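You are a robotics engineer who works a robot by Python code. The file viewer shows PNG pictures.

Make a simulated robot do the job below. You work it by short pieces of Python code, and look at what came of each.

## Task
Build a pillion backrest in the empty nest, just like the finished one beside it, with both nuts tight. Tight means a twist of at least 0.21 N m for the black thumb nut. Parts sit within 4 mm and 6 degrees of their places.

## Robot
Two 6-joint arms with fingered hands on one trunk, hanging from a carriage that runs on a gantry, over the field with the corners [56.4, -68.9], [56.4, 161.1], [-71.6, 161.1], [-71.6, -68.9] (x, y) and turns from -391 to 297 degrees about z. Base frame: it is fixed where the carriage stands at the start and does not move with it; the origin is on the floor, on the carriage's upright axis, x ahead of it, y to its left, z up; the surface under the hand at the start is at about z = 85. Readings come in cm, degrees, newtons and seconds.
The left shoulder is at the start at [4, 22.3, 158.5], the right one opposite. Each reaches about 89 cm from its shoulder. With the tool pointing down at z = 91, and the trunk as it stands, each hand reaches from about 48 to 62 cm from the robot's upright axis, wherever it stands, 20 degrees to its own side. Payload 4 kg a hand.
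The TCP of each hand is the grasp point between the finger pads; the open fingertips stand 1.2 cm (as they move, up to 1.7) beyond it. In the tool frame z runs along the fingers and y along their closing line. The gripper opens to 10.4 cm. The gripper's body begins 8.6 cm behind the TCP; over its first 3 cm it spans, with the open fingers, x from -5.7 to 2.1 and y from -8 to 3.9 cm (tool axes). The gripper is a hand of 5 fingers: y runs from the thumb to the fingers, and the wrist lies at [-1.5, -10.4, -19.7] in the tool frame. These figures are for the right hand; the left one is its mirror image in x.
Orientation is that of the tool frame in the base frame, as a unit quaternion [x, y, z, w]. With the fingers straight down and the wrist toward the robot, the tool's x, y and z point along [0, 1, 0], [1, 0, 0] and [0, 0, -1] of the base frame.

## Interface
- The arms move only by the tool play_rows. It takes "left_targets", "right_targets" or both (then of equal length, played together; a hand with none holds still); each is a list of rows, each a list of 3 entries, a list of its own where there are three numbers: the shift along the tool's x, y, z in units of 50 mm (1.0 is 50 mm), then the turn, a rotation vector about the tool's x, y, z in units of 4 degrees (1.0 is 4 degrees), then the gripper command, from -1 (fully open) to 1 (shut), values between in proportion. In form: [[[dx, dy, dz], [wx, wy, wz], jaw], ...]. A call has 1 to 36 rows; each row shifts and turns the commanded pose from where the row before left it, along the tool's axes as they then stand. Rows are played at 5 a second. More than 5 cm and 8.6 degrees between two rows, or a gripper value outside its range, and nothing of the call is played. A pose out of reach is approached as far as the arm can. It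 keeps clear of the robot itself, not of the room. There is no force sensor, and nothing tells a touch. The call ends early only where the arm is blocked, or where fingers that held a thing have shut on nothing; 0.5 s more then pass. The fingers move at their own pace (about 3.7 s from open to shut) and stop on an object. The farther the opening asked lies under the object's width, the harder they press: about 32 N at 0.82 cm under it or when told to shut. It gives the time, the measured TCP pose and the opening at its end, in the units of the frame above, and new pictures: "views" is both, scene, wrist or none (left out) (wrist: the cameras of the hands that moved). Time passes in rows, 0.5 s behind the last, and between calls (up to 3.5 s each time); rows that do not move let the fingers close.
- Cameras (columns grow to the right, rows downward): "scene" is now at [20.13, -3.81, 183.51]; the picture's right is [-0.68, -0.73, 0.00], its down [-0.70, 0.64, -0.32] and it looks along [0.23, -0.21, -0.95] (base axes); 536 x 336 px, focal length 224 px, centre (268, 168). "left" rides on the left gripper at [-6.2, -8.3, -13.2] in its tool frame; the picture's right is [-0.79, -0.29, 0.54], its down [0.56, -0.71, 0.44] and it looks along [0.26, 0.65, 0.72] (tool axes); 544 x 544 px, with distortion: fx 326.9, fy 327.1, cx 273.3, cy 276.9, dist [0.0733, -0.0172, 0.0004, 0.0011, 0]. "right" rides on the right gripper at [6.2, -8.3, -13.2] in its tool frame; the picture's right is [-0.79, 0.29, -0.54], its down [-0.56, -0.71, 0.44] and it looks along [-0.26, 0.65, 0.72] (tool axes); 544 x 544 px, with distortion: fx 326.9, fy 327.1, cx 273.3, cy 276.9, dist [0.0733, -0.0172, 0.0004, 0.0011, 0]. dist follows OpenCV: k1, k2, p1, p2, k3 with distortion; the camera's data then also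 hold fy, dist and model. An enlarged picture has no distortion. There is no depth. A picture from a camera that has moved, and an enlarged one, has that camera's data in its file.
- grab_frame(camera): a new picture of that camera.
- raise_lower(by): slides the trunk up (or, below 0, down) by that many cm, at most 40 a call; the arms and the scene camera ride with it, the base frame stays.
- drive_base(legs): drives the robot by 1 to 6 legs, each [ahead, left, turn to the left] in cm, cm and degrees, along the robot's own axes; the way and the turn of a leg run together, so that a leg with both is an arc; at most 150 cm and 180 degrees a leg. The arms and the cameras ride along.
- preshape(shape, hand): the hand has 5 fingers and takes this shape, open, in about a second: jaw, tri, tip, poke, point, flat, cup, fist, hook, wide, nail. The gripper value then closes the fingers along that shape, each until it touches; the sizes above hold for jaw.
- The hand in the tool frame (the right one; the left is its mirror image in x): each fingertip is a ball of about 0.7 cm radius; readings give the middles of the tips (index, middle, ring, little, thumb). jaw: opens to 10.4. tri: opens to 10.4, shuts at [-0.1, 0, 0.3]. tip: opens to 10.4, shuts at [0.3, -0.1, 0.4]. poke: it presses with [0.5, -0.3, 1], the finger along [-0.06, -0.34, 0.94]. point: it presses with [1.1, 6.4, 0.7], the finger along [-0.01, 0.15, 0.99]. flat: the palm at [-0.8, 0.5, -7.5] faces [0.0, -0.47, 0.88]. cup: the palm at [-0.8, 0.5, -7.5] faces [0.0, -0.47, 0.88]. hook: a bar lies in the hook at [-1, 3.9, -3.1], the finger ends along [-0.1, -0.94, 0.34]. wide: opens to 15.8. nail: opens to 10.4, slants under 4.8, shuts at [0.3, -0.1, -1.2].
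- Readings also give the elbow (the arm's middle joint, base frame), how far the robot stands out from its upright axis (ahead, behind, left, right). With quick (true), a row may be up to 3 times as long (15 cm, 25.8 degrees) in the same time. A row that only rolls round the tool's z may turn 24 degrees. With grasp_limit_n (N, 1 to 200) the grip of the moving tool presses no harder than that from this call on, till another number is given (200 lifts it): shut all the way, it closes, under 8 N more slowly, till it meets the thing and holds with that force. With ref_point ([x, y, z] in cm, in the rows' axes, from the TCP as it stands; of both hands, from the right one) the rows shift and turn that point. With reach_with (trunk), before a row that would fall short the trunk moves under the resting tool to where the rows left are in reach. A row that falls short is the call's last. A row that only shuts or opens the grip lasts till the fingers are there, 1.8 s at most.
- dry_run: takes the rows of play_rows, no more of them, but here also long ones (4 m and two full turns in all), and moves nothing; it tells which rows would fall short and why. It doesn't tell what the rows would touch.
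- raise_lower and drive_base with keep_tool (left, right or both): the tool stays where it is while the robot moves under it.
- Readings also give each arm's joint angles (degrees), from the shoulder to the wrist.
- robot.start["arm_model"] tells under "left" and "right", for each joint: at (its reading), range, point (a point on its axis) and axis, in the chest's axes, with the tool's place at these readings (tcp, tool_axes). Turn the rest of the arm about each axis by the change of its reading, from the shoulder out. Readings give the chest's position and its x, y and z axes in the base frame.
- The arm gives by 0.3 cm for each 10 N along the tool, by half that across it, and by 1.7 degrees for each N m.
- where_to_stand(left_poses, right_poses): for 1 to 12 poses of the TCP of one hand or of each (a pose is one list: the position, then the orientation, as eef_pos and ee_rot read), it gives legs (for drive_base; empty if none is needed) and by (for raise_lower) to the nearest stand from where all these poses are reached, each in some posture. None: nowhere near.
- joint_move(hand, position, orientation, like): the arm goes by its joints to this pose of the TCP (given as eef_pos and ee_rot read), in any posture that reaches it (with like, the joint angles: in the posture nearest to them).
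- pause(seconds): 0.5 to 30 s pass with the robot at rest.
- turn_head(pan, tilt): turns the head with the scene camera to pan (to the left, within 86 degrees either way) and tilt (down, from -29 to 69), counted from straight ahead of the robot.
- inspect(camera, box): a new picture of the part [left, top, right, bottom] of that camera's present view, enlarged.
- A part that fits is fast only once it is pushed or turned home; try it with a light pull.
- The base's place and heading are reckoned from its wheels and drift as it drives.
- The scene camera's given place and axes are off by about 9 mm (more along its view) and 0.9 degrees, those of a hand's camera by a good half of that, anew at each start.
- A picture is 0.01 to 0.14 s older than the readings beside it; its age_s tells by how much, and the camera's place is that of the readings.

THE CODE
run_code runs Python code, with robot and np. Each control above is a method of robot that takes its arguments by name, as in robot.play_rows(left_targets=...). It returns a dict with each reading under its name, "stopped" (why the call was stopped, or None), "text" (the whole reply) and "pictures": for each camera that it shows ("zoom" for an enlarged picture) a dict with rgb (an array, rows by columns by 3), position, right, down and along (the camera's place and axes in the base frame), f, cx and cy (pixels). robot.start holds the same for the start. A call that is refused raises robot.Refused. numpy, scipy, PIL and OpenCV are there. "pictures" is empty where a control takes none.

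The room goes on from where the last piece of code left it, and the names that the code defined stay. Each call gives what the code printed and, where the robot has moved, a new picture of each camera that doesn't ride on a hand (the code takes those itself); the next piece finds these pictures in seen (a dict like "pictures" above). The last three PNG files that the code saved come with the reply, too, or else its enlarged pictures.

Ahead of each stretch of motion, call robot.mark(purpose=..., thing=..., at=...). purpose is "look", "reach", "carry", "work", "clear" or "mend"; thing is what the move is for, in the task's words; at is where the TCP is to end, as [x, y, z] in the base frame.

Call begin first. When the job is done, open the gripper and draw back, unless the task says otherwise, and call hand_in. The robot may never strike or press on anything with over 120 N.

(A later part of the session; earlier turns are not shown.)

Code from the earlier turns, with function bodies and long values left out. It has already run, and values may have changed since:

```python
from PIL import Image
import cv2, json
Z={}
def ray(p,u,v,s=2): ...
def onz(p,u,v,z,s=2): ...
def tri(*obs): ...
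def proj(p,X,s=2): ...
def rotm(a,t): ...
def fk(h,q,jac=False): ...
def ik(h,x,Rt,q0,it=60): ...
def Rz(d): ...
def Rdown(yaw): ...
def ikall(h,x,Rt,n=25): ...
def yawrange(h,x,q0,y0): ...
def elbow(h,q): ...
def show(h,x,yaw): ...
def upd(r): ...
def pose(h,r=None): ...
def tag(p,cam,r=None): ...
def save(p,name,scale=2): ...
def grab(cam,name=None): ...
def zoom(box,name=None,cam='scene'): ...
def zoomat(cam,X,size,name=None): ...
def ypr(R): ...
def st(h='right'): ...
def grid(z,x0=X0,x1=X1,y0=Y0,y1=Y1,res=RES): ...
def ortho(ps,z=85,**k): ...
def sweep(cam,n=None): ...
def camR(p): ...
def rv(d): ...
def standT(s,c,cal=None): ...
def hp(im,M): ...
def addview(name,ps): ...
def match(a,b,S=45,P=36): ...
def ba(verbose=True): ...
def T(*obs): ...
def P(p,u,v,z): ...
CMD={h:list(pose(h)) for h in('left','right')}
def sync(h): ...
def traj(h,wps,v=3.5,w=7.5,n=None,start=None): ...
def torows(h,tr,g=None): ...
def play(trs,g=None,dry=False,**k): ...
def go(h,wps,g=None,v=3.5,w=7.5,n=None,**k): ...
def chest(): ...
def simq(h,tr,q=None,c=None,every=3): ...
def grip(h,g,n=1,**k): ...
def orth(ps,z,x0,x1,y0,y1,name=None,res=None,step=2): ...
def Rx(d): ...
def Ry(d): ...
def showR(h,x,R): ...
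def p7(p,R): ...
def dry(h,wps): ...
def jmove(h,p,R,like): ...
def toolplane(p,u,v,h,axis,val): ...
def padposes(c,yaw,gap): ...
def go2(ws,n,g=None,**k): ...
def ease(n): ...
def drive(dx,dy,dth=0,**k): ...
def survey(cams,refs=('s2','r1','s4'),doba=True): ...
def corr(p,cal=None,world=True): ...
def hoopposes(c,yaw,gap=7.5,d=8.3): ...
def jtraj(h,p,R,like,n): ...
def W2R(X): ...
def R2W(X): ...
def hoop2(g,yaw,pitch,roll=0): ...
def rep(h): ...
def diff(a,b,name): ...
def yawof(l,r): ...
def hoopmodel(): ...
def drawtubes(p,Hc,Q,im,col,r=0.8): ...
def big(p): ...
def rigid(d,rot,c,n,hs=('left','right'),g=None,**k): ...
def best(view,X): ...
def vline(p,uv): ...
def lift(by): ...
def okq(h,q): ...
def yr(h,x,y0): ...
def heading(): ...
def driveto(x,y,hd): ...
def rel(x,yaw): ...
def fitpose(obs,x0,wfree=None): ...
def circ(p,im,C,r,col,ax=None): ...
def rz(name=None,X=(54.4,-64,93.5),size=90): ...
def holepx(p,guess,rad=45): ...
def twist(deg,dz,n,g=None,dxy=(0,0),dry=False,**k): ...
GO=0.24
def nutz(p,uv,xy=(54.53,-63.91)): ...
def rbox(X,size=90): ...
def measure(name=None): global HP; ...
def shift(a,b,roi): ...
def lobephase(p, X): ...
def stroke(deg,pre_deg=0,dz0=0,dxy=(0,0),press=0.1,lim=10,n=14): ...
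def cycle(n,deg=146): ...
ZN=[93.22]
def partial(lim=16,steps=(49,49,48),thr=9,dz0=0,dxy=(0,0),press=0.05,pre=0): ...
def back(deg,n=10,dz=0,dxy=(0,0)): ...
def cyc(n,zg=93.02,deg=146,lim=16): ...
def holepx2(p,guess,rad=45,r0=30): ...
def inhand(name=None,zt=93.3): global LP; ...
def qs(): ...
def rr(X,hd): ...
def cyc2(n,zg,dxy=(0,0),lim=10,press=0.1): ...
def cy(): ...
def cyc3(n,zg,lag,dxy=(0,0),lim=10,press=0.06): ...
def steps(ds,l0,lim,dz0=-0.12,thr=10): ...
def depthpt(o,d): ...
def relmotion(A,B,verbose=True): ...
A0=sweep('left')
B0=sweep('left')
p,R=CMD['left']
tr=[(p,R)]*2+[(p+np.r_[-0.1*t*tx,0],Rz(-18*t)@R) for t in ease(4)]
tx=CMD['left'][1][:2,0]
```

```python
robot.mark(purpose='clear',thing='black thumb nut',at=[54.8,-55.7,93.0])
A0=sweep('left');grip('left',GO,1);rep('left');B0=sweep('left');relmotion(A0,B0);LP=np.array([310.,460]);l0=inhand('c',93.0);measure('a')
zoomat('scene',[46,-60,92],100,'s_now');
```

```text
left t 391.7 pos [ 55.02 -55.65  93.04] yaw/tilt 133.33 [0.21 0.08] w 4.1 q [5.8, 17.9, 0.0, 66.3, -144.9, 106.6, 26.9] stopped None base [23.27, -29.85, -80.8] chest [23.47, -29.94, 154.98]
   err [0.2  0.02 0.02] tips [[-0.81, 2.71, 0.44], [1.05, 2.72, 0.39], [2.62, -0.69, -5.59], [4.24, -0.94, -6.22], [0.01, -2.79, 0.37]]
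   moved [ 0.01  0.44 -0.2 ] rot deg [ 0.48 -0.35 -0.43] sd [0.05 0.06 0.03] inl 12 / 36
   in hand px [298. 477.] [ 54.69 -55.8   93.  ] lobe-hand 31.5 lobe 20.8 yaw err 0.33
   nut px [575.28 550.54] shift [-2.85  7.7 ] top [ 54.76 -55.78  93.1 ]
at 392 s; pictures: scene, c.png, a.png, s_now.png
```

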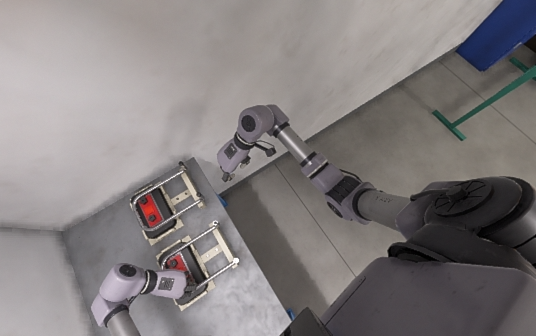

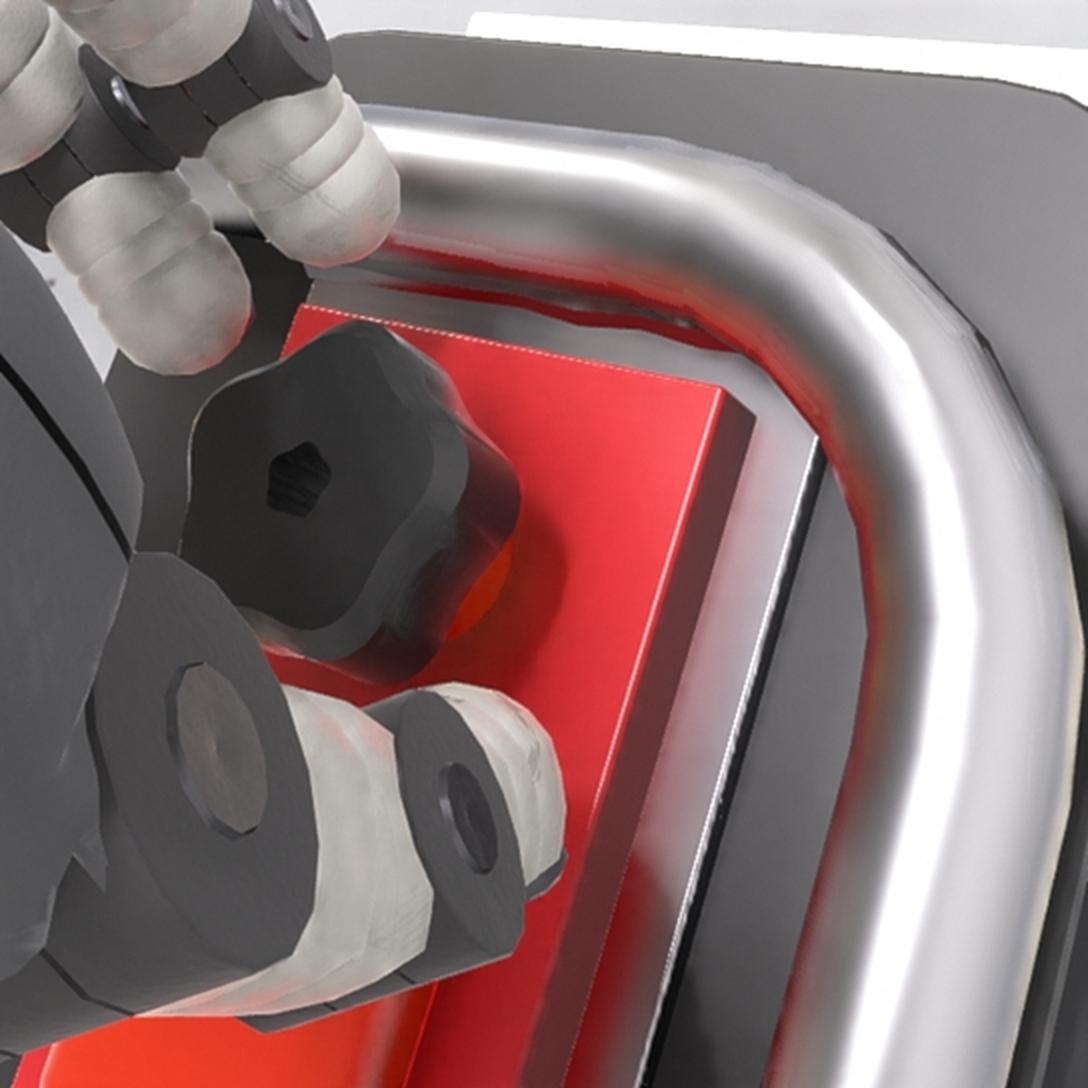

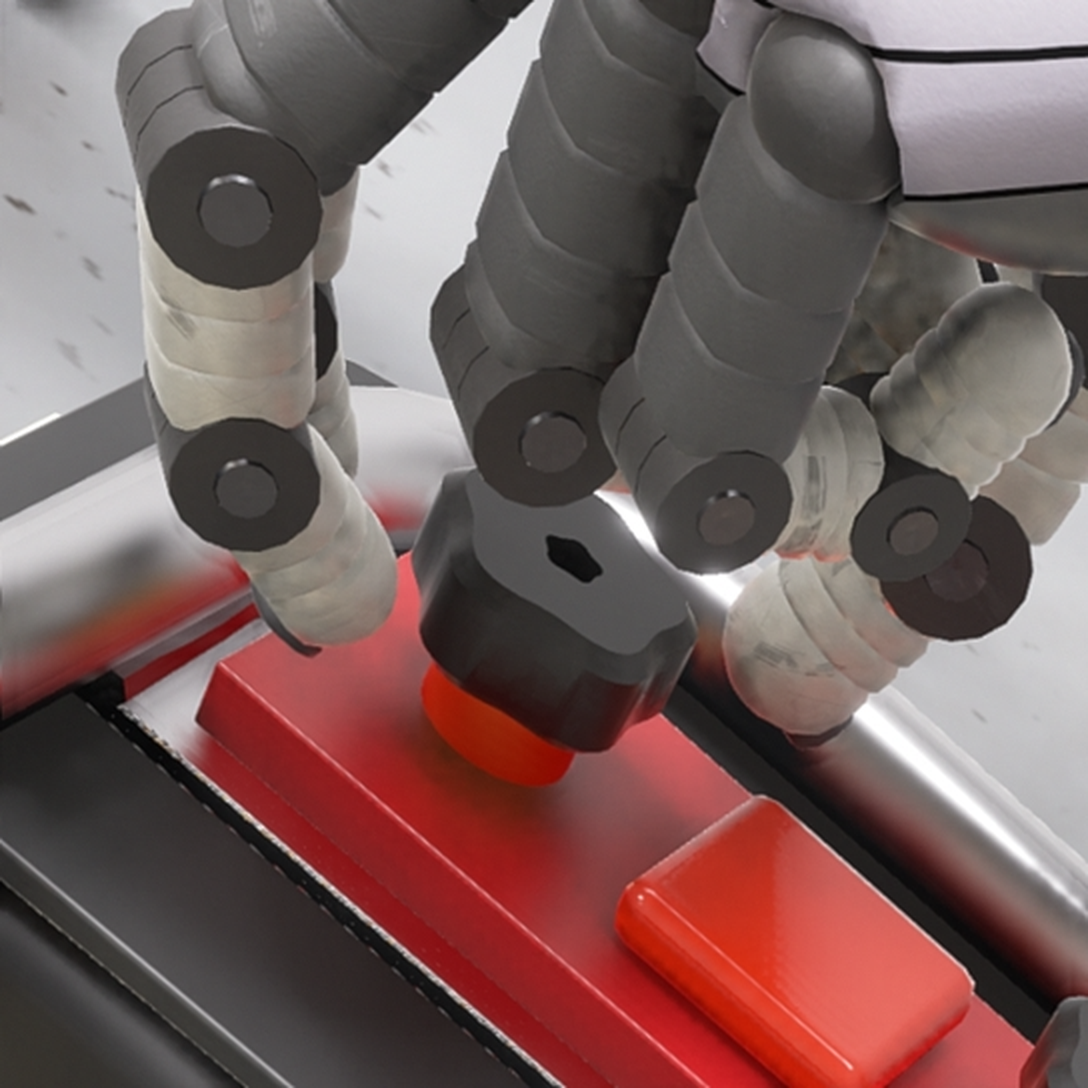

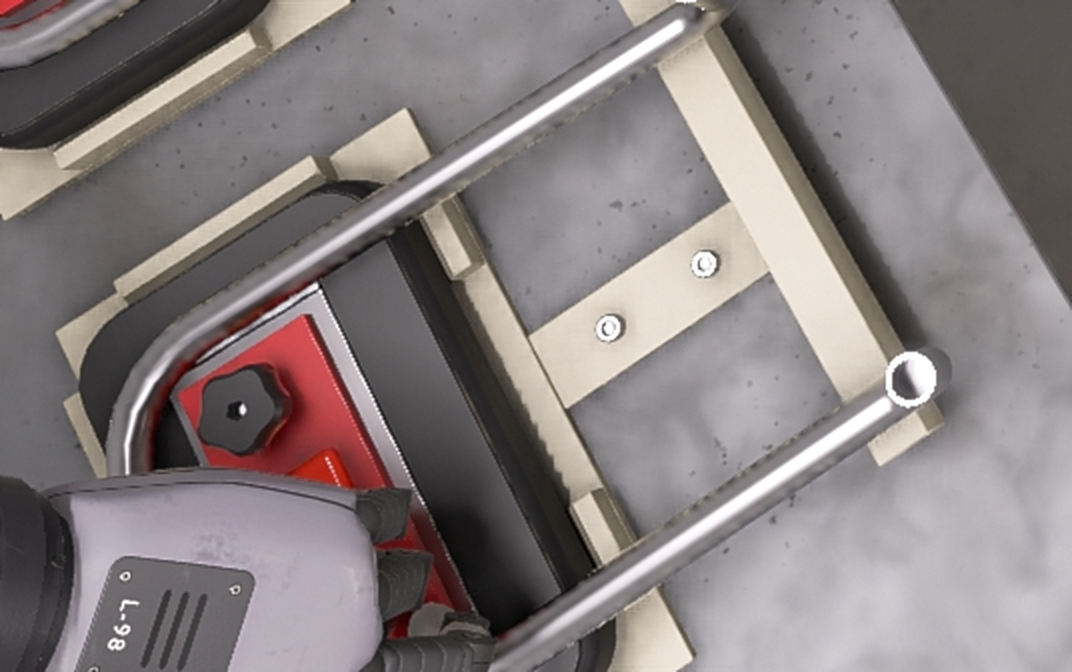

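```python
def relmotion2(A,B):
    rows=[];rhs=[];tcp=np.array(A[0]['rd']['left_eef_pos']);sift=cv2.SIFT_create(contrastThreshold=0.01);Ls=[]
    for a,b in zip(A,B):
        ga=cv2.cvtColor(a['rgb'],cv2.COLOR_RGB2GRAY);gb=cv2.cvtColor(b['rgb'],cv2.COLOR_RGB2GRAY)
        k1,d1=sift.detectAndCompute(ga,None);k2,d2_=sift.detectAndCompute(gb,None)
        if d1 is None or d2_ is None or len(k2)<3: continue
        ca=corr(a);assert abs(a['cx']-b['cx'])<1 and abs(a['cy']-b['cy'])<1
        for m,n in cv2.BFMatcher().knnMatch(d1,d2_,k=2):
            u=np.array(k1[m.queryIdx].pt);v=np.array(k2[m.trainIdx].pt)
            if m.distance>0.7*n.distance or not 0.7<np.linalg.norm(u-v)<50: continue
            o,d=ray(ca,*u,1);_,d2=ray(ca,*v,1);X=depthpt(o,d);L=np.linalg.norm(X-o)
            Pj=(np.eye(3)-np.outer(d,d))/L;r=X-tcp;K=np.array([[0,-r[2],r[1]],[r[2],0,-r[0]],[-r[1],r[0],0]])
            rows.append(np.c_[-Pj,Pj@K]);rhs.append(d2-d);Ls.append(L)
    J=np.array(rows);y=np.array(rhs);w=np.ones(len(y));Ls=np.array(Ls)
    for s in (1e-2,5e-3,3e-3,2e-3,1e-3,1e-3,6e-4,6e-4,6e-4):
        Jw=(J*w[:,None,None]).reshape(-1,6);x=np.linalg.lstsq(Jw,(y*w[:,None]).ravel(),rcond=None)[0];e=np.linalg.norm(J@x-y,axis=1);w=1/(1+(e/s)**2)
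    sd=np.sqrt(np.diag(np.linalg.inv(Jw.T@Jw)))*4e-4
    print('   moved',x[:3].round(3),'rot deg',np.degrees(x[3:]).round(3),'sd',np.degrees(sd[3:]).round(3),'inl',(e<8e-4).sum(),'/',len(e),'far',((e<8e-4)&(Ls>80)).sum());return x
print(len(A0),len(B0));relmotion2(A0,B0)
```

```text
7 7
   moved [ 0.33  0.45 -0.  ] rot deg [ 0.43 -0.33 -0.38] sd [0.   0.01 0.  ] inl 290 / 515 far 73
at 392 s; pictures: none, as the robot has not moved
```

```python
survey(['scene','right'],refs=('s2','s14','s17'))
Z['pA_r']=zoomat('right',[69,-42,86.3],46,'a')
Z['tL_r']=zoomat('right',[34.5,-52.3,96.85],60,'b')
Z['tR_r']=zoomat('right',[34.5,-67.3,96.85],60,'c')
print(P(Z['rb'],174,213,87.45),P(Z['rb'],936,728,87.45))
```

```text
s21 [318, 332, 494]
r21 [301, 270, 205, 159]
rms 0.01 zt 84.98 0.03
scene [ 0.73  0.64  0.09  0.73 -0.48  0.01] sd [0.03 0.03 0.07 0.02 0.02 0.03]
left [-0.14  0.32  0.04 -0.44  0.52  0.12] sd [0.02 0.02 0.03 0.03 0.03 0.03]
right [-0.28 -0.08 -0.71 -0.04  0.39 -0.06] sd [0.03 0.02 0.04 0.03 0.02 0.03]
stand 8 [-0.07  0.06  0.05] [0.06 0.06 0.06]
stand 9 [-0.03  0.07 -0.04] [0.06 0.06 0.07]
stand 10 [-0.06  0.09  0.02] [0.05 0.06 0.05]
view l20 [ 0.02 -0.07  0.02  0.01  0.11 -0.  ]
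view r20 [-0.06  0.07 -0.02  0.01  0.08  0.05]
view s21 [ 0.02 -0.05  0.02  0.02  0.01  0.02]
view r21 [-0.03  0.04  0.07 -0.06  0.09 -0.01]
[ 68.14 -25.85  87.45] [ 68.82 -41.74  87.45]
at 392 s; pictures: a.png, b.png, c.png
```

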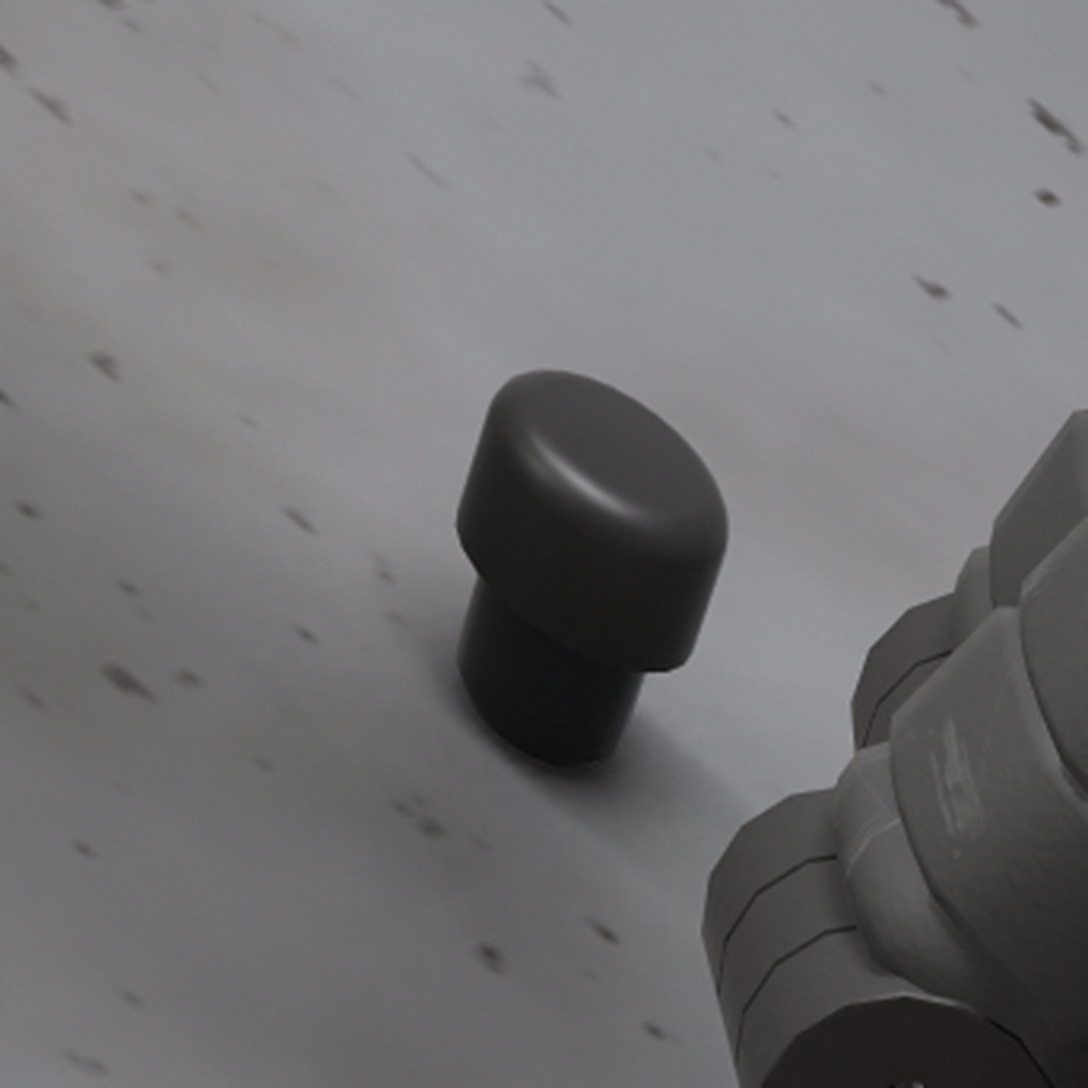

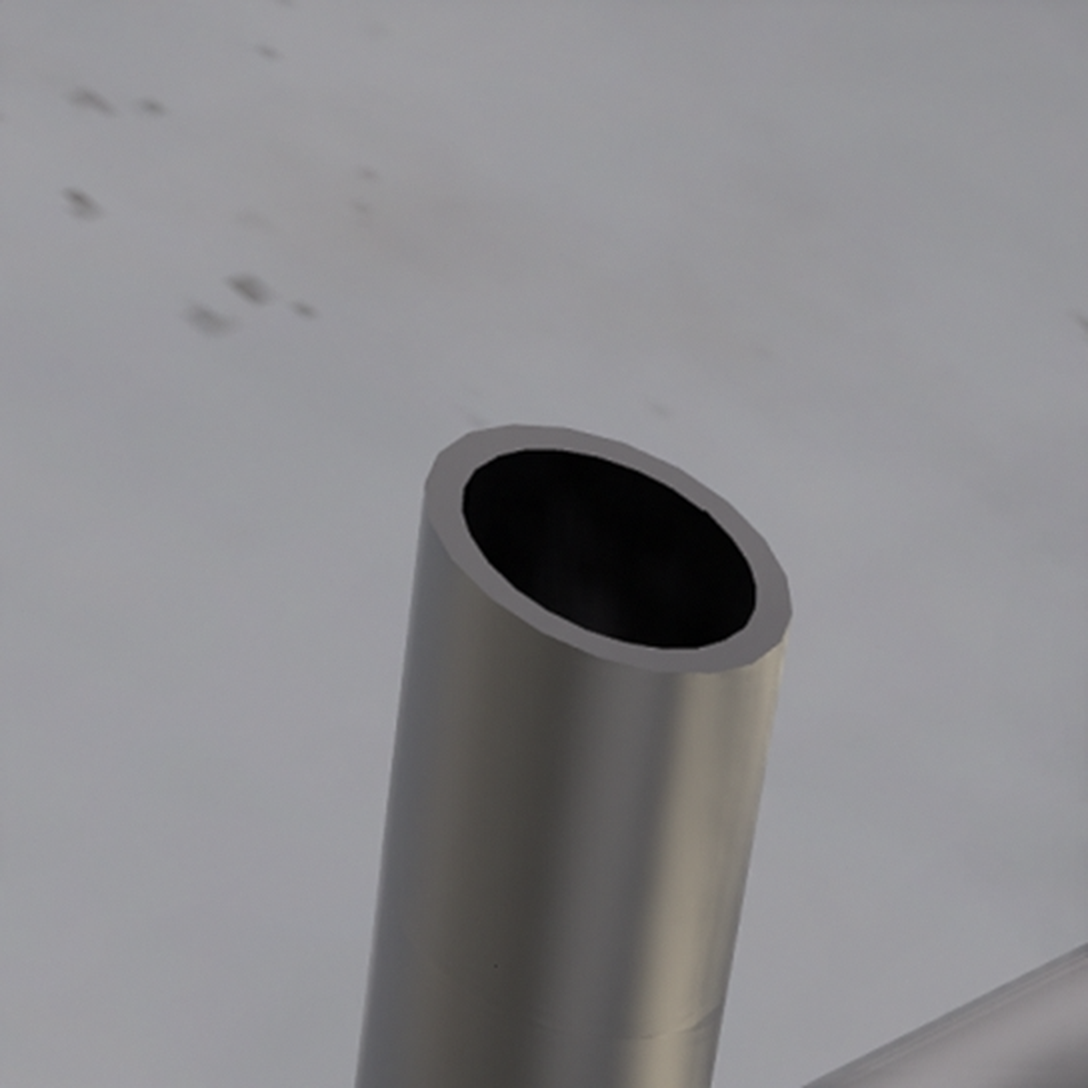

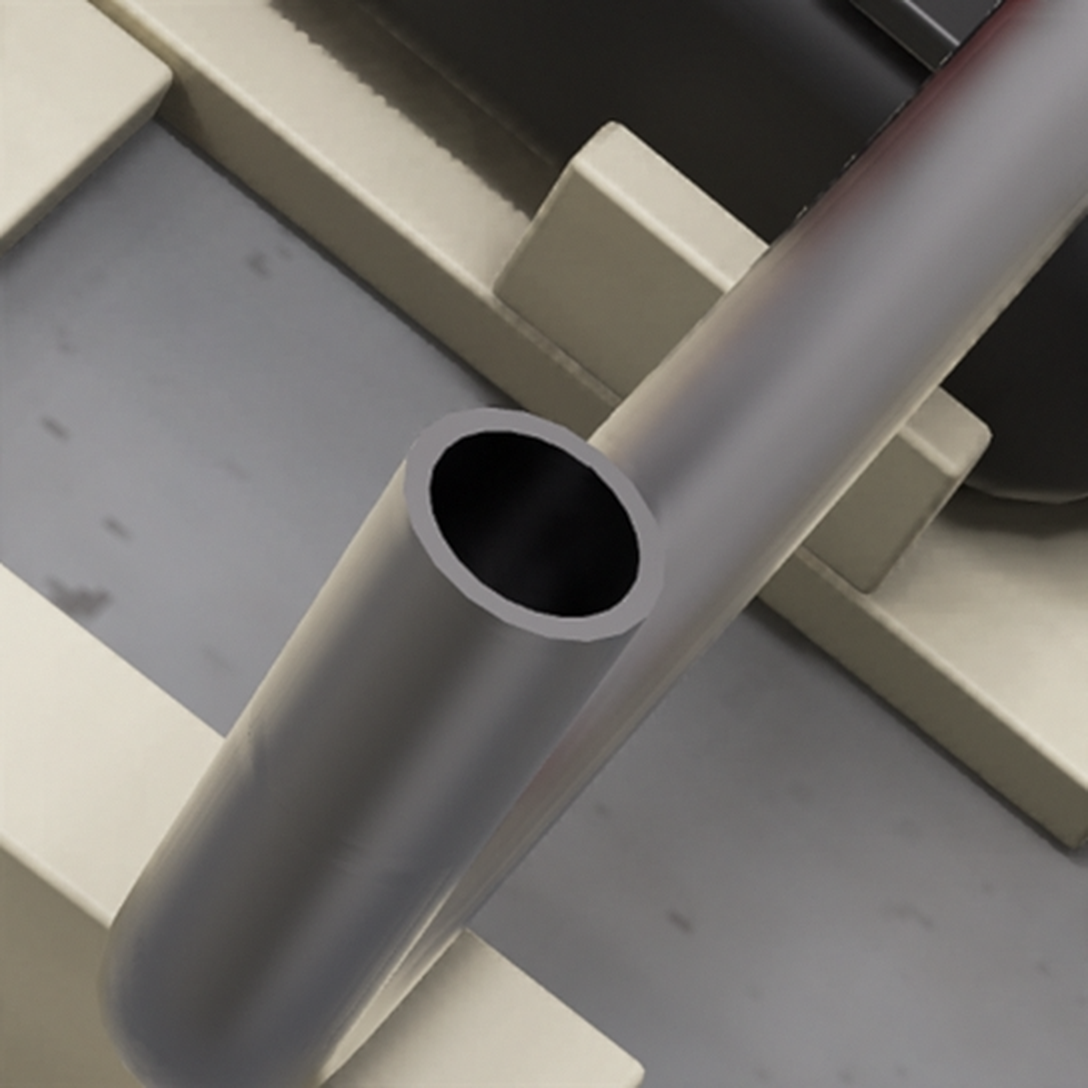

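```python
Z['tL_s']=zoomat('scene',[34.5,-52.3,96.85],30,'a')
Z['tR_s']=zoomat('scene',[34.5,-67.3,96.85],30,'b')
Z['fin_s']=zoomat('scene',[34.5,-87,97],70,'c')
```

```text
at 392 s; pictures: a.png, b.png, c.png
```

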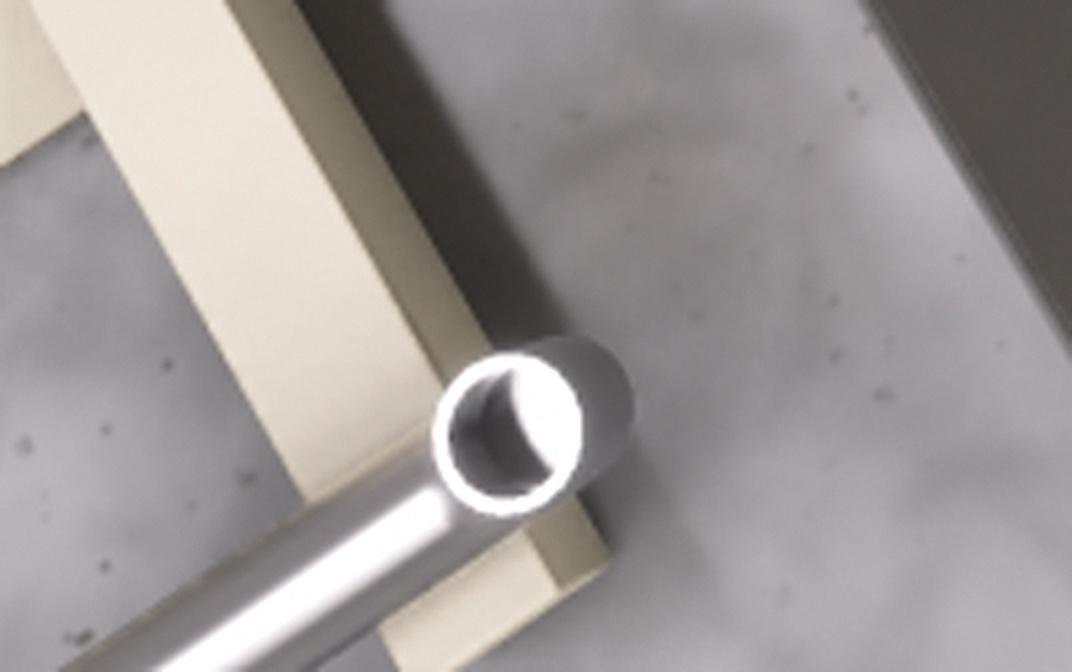

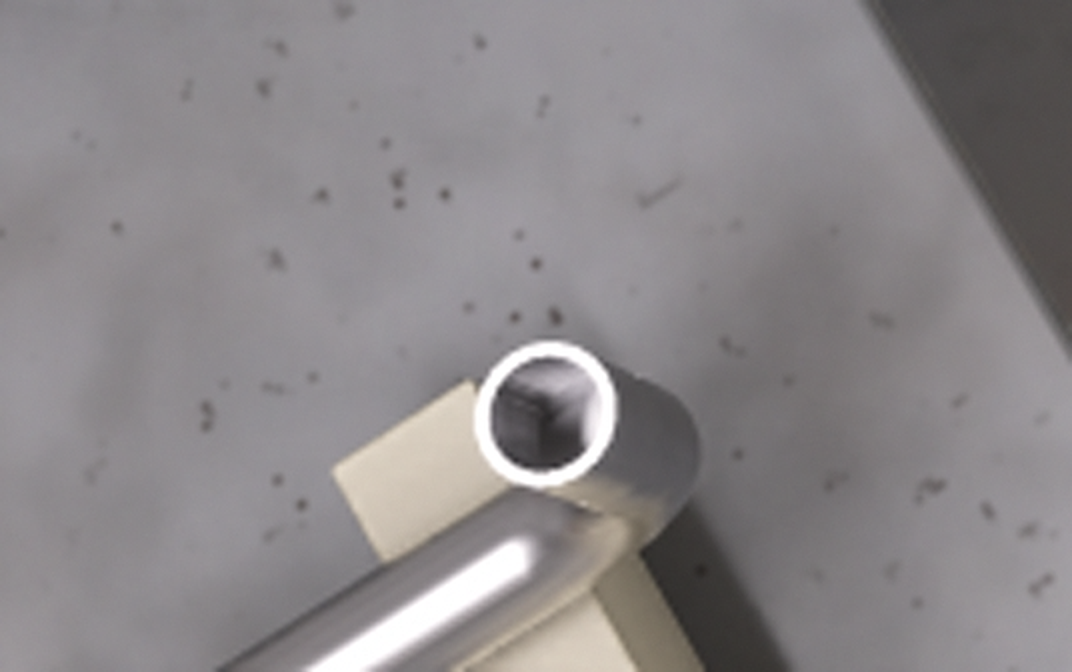

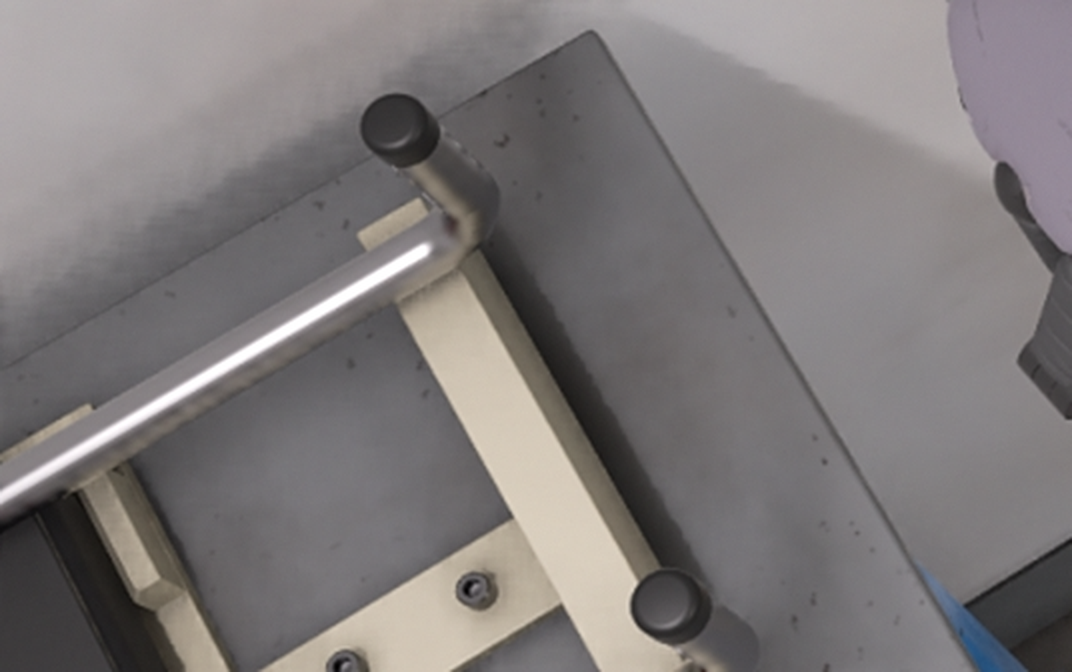

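```python
TL,e1=T((Z['tL_r'],609,548),(Z['tL_s'],508,434));TR,e2=T((Z['tR_r'],535,524),(Z['tR_s'],546,414));print(TL,e1,TR,e2)
PA,e=T((Z['pA_r'],613,449),(Z['rb'],936,728));print(PA,e)
PB=P(Z['rb'],174,213,PA[2]);print(PB)
print('fin',P(Z['fin_s'],395,124,TL[2]+1.2),P(Z['fin_s'],665,603,TL[2]+1.2))
p=Z['pA_r'];im=big(p).copy()
for z,r_ in ((PA[2],0.6),(PA[2]-0.3,0.85),(PA[2]-1.2,0.85),(85.0,0.58)): circ(p,im,[PA[0],PA[1],z],r_,(0,255,0))
Image.fromarray(im).save('a.png')
p=Z['tL_r'];im=big(p).copy()
for z,r_ in ((0,0.8),(0,0.64),(-2,0.8)): circ(p,im,TL+[0,0,z],r_,(0,255,0))
Image.fromarray(im).save('b.png')
c0,_=chest()
for n_,X in (('A',PA),('B',PB),('TL',TL+[0,0,1.5]),('TR',TR+[0,0,1.5]),('TRh',TR+[0,0,5])):
    x=rr(X,-81);print(n_,x.round(1),[yr('left',x,y0) for y0 in(-110,-80,-40)])
```

```text
[ 34.75 -51.95  96.75] 0.02 [ 34.55 -66.94  96.75] 0.03
[ 69.3  -41.81  87.04] 0.07
[ 68.53 -25.73  87.04]
fin [ 34.49 -94.09  97.95] [ 34.56 -79.18  97.95]
A [ 18.9  43.4 -67.9] [[-190, 10], [-188, 8], [-188, 8]]
B [  2.9  45.2 -67.9] [[-206, 2], [-204, 0], [-204, 0]]
TL [ 23.5   7.7 -56.7] [[-134, -26], [-136, -28], [-136, -28]]
TR [ 38.3   5.2 -56.7] [[-138, -38], [-140, -40], [-140, -40]]
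TRh [ 38.3   5.2 -53.2] [[-134, -42], [-132, -40], [-132, -40]]
at 392 s; pictures: a.png, b.png
```

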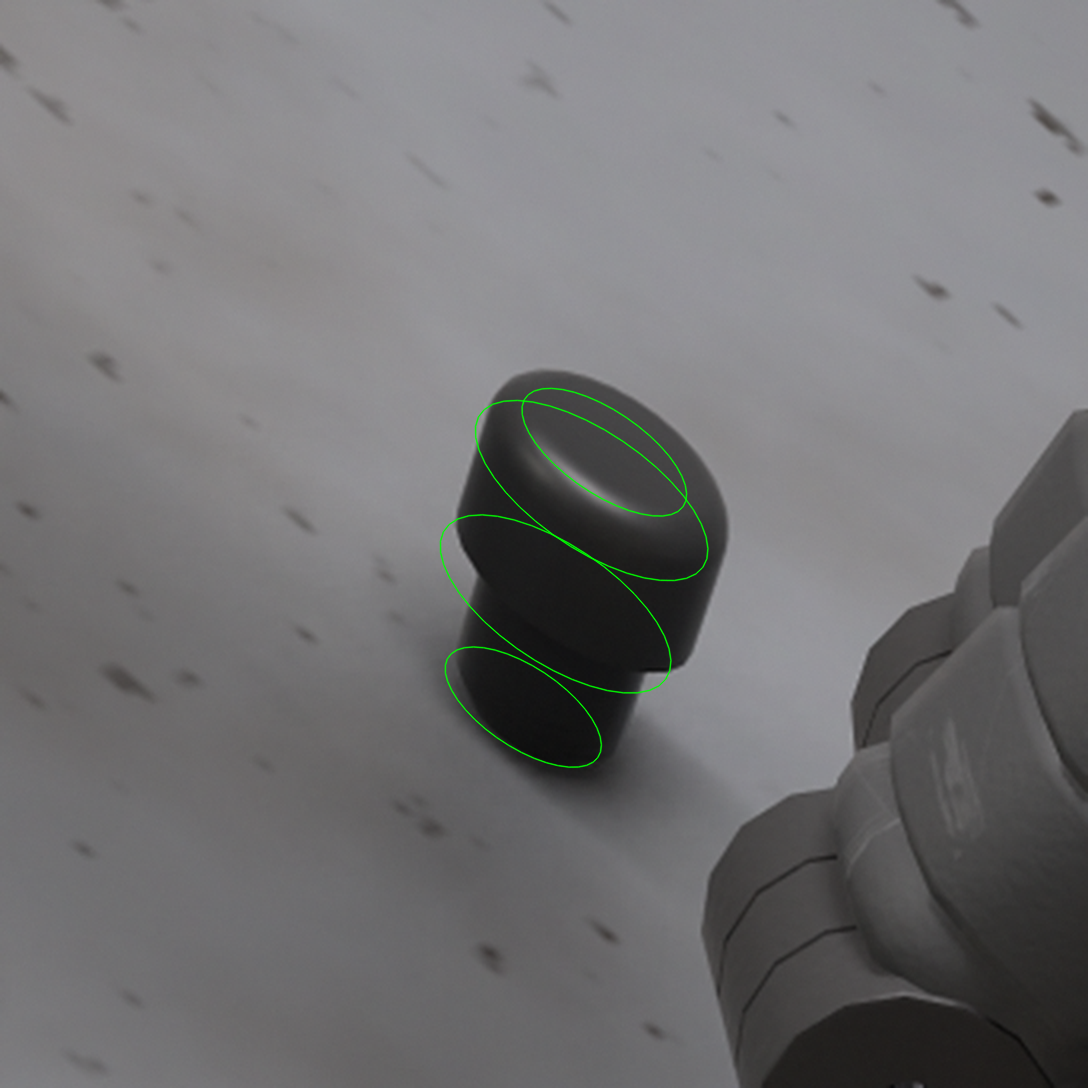

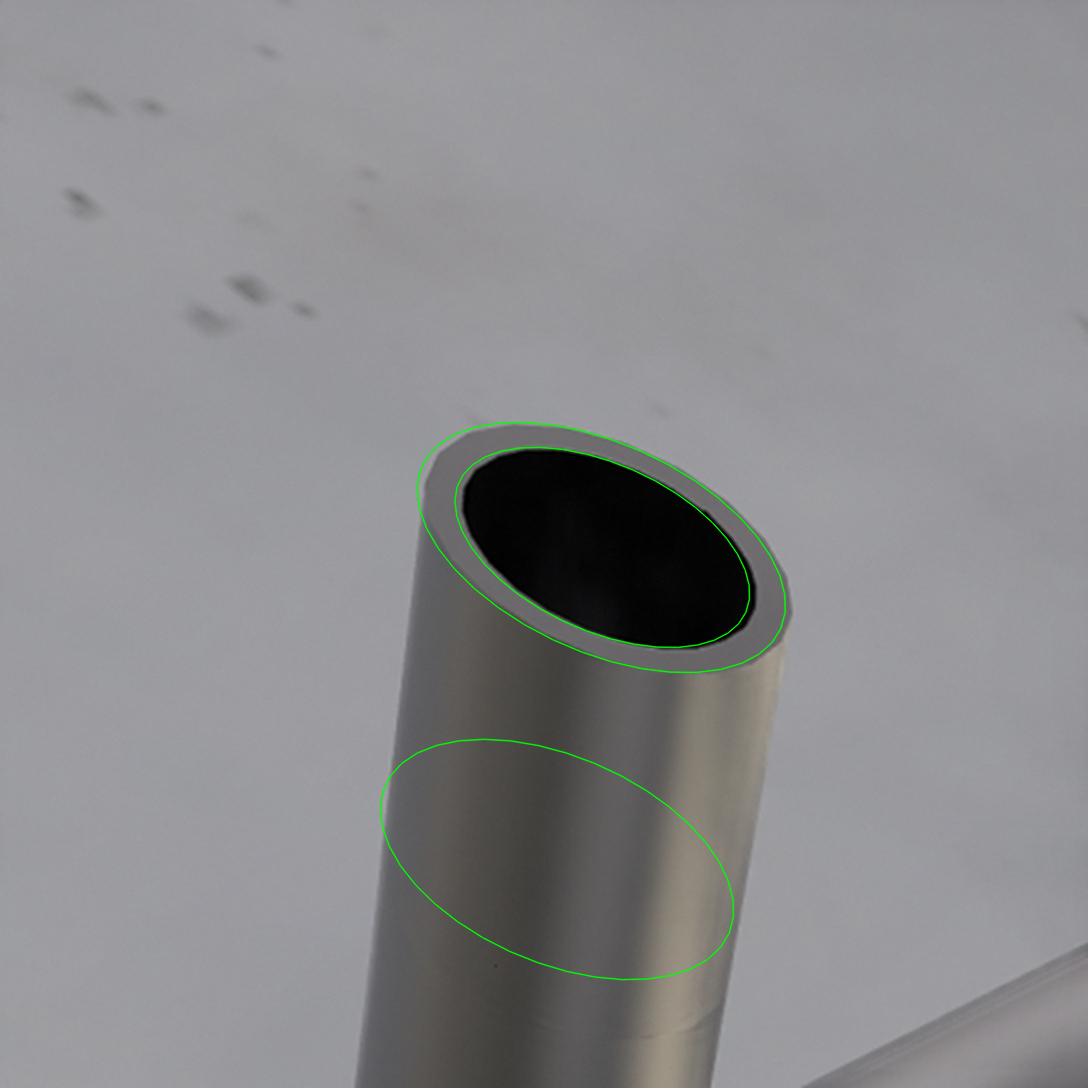

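```python
PA=np.array([69.25,-41.85,87.08]);Rp=Rdown(-128);off=Rp@np.array([0.15,0.08,0])
Xg=W2R([PA[0],PA[1],86.82])-off
robot.mark(purpose='reach',thing='end plug',at=list(map(float,Xg)))
p,R=CMD['left']
tr=traj('left',[(p+[0,0,2.2],R),([61,-49.5,96],Rdown(-180)),(Xg+[-1,-1,5.5],Rdown(-140)),(Xg+[0,0,2.6],Rp)],v=2.5,w=7.5)
q=simq('left',tr);p_,R_,P_,A_=fk('left',q,True);c0,A=chest();print((c0+P_@A.T).round(0))
gs=[GO]*4+[0.36]*(len(tr)-4)
r=play({'left':tr},gs,dry=True)
if 'every row is in reach' in r['text'] and (c0+P_@A.T)[:,0].max()<80:
    play({'left':tr},gs);rep('left')
    pl=zoom([240,280,400,440],'b','left');pr=zoomat('right',PA,70,'a');pr['view']='r21';Z['l60']=pl;Z['r60']=pr
```

```text
0 [ 54.82 -55.67  94.17] [   5.   18.    0.   69. -144.  108.   28.] 0
3 [ 55.85 -54.63  95.7 ] [   0.   23.    0.   73. -131.  103.   42.] 0
6 [ 59.14 -51.32  95.97] [  -9.   32.    0.   76. -113.   89.   56.] 0
9 [ 62.69 -47.91  95.73] [-21.  40.   0.  77. -97.  71.  65.] 0
12 [ 66.8  -44.15  93.7 ] [-30.  44.   0.  73. -80.  55.  65.] 0
15 [ 69.06 -41.98  90.19] [-33.  39.   0.  67. -69.  44.  64.] 0
16 [ 69.24 -41.8   89.42] [-33.  38.   0.  65. -68.  42.  64.] 0
[[ 39. -32. 155.]
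 [ 46. -30. 155.]
 [ 65. -15. 131.]
 [ 70. -18. 122.]
 [ 77. -34. 109.]
 [ 75. -37. 105.]]
every row is in reach
left fingertips at the last pose, as now bent (base frame): [[67.1, -43.4, 89.1], [68.5, -44.5, 89.1], [71.9, -42.8, 95.1], [73.2, -43.7, 95.7], [71.1, -39.6, 89.2]]
left t 396.3 pos [ 69.34 -41.85  89.54] yaw/tilt -127.81 [ 0.4  -0.26] w 3.27 q [-32.6, 38.6, 0.0, 65.2, -68.5, 42.4, 65.0] stopped None base [23.27, -29.85, -80.8] chest [23.47, -29.94, 154.98]
   err [ 0.1  -0.05  0.12] tips [[-0.76, 2.27, 0.42], [1.05, 2.41, 0.5], [2.64, -0.73, -5.4], [4.2, -0.97, -6.21], [0.0, -2.42, 0.34]]
at 396 s; pictures: scene, b.png, a.png
```

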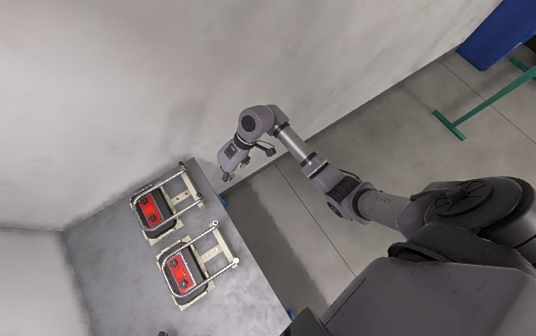

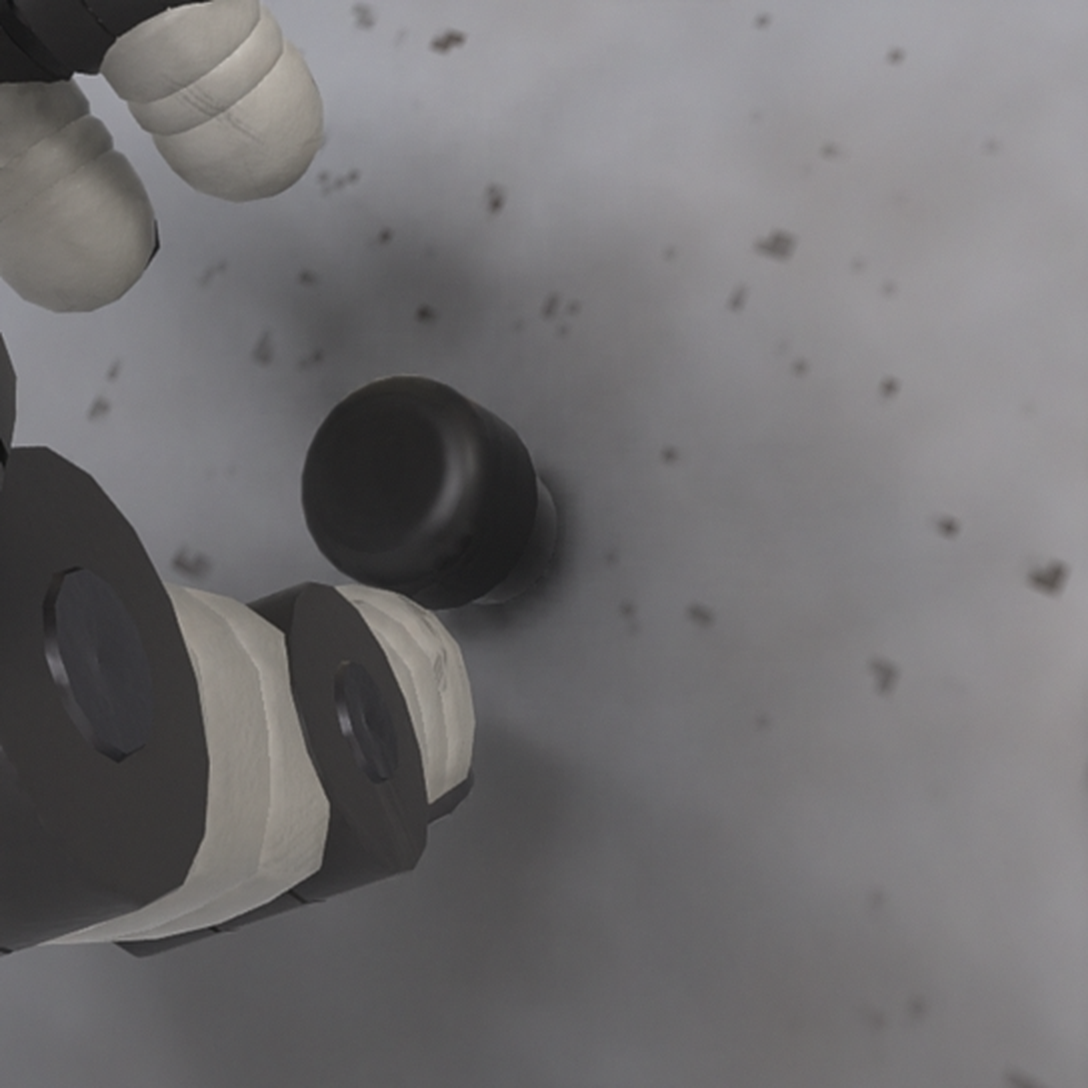

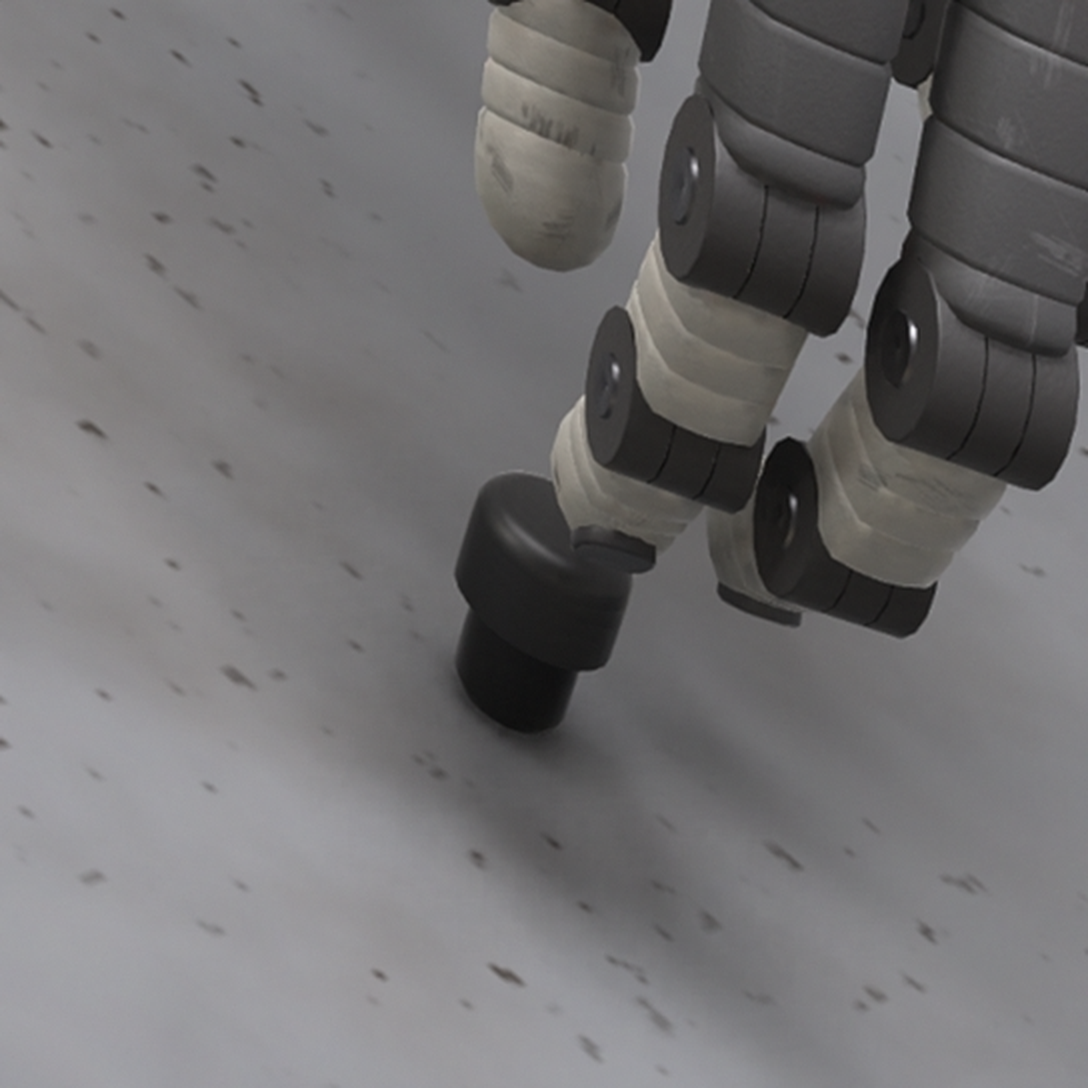

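```python
from scipy.optimize import least_squares
def plug_sd(o,d,C,ax,H=2.1,hh=1.1,rh=0.85,rs=0.59,rc=0.28):
    # least signed distance from ray to plug whose TOP centre is C
    t0=(C-o)@d;t=t0+np.linspace(-1.5,3.2,240);X=o+t[:,None]*d-C;z=X@ax;r=np.linalg.norm(X-z[:,None]*ax,axis=1)
    def box(qr,qz): return np.hypot(np.maximum(qr,0),np.maximum(qz,0))+np.minimum(np.maximum(qr,qz),0)
    head=np.maximum(box(r-(rh-rc),z+rc)-rc,-z-hh);stem=box(r-rs,np.abs(z+(H+0.5)/2)-(H-0.5)/2)
    return np.minimum(head,stem).min()
def axv(a): 
    v=np.array([a[0],a[1],1.]);return v/np.linalg.norm(v)
obs=[(pl,[(302,490),(316,432),(355,390),(410,376),(460,393),(510,428),(536,475),(550,495),(556,530),(543,570),(510,598),(455,608),(320,550),(345,575)]),
     (Z['pA_r'],[(550,370),(620,390),(690,445),(727,520),(705,610),(680,667),(630,715),(600,762),(520,752),(465,685),(465,625),(458,530),(478,450),(505,387)])]
rays=[ray(corr(p),*uv) for p,L in obs for uv in L]
s=least_squares(lambda x:[plug_sd(o,d,x[:3],np.array([0,0,1.]),*x[3:8]) for o,d in rays[:14]]+[plug_sd(o+np.array([x[8],-x[8],0]),d,x[:3],np.array([0,0,1.]),*x[3:8]) for o,d in rays[14:]],np.r_[PA,2.1,1.1,0.85,0.59,0.28,0],diff_step=1e-4)
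print(s.x,np.abs(s.fun).max());PD=s.x[3:8]
Xr=W2R(s.x[:3]);p,R=pose('left');print('tool',R.T@(Xr-p))
```

```text
[ 69.38 -41.76  87.09   2.11   1.09   0.87   0.6    0.31  -0.07] 0.039776337594399226
tool [ 0.09 -0.03  2.45]
at 396 s; pictures: none, as the robot has not moved
```

```python
p,R=CMD['left'];Xg=p+R@np.array([-0.05,-0.07,2.68])
tr=traj('left',[(Xg,R)],n=4)
play({'left':tr+[tr[-1]]*2},[0.36]*4+[1,1],grasp_limit_n=7);rep('left')
pl=zoom([220,270,340,390],'b','left');pr=zoomat('right',PA,70,'a');pr['view']='r21';Z['l61']=pl;Z['r61']=pr
```

```text
left t 399.3 pos [ 69.45 -41.83  86.81] yaw/tilt -127.81 [ 0.4  -0.26] w 0.97 q [-28.0, 35.1, 0.0, 57.7, -69.3, 44.5, 60.1] stopped None base [23.27, -29.85, -80.8] chest [23.47, -29.94, 154.98]
   err [ 0.21 -0.12  0.07] tips [[-0.71, 1.44, 0.42], [0.94, 1.25, 0.46], [2.67, -0.73, -6.15], [4.19, -0.85, -6.62], [-0.08, -1.15, 0.3]]
at 399 s; pictures: scene, b.png, a.png
```

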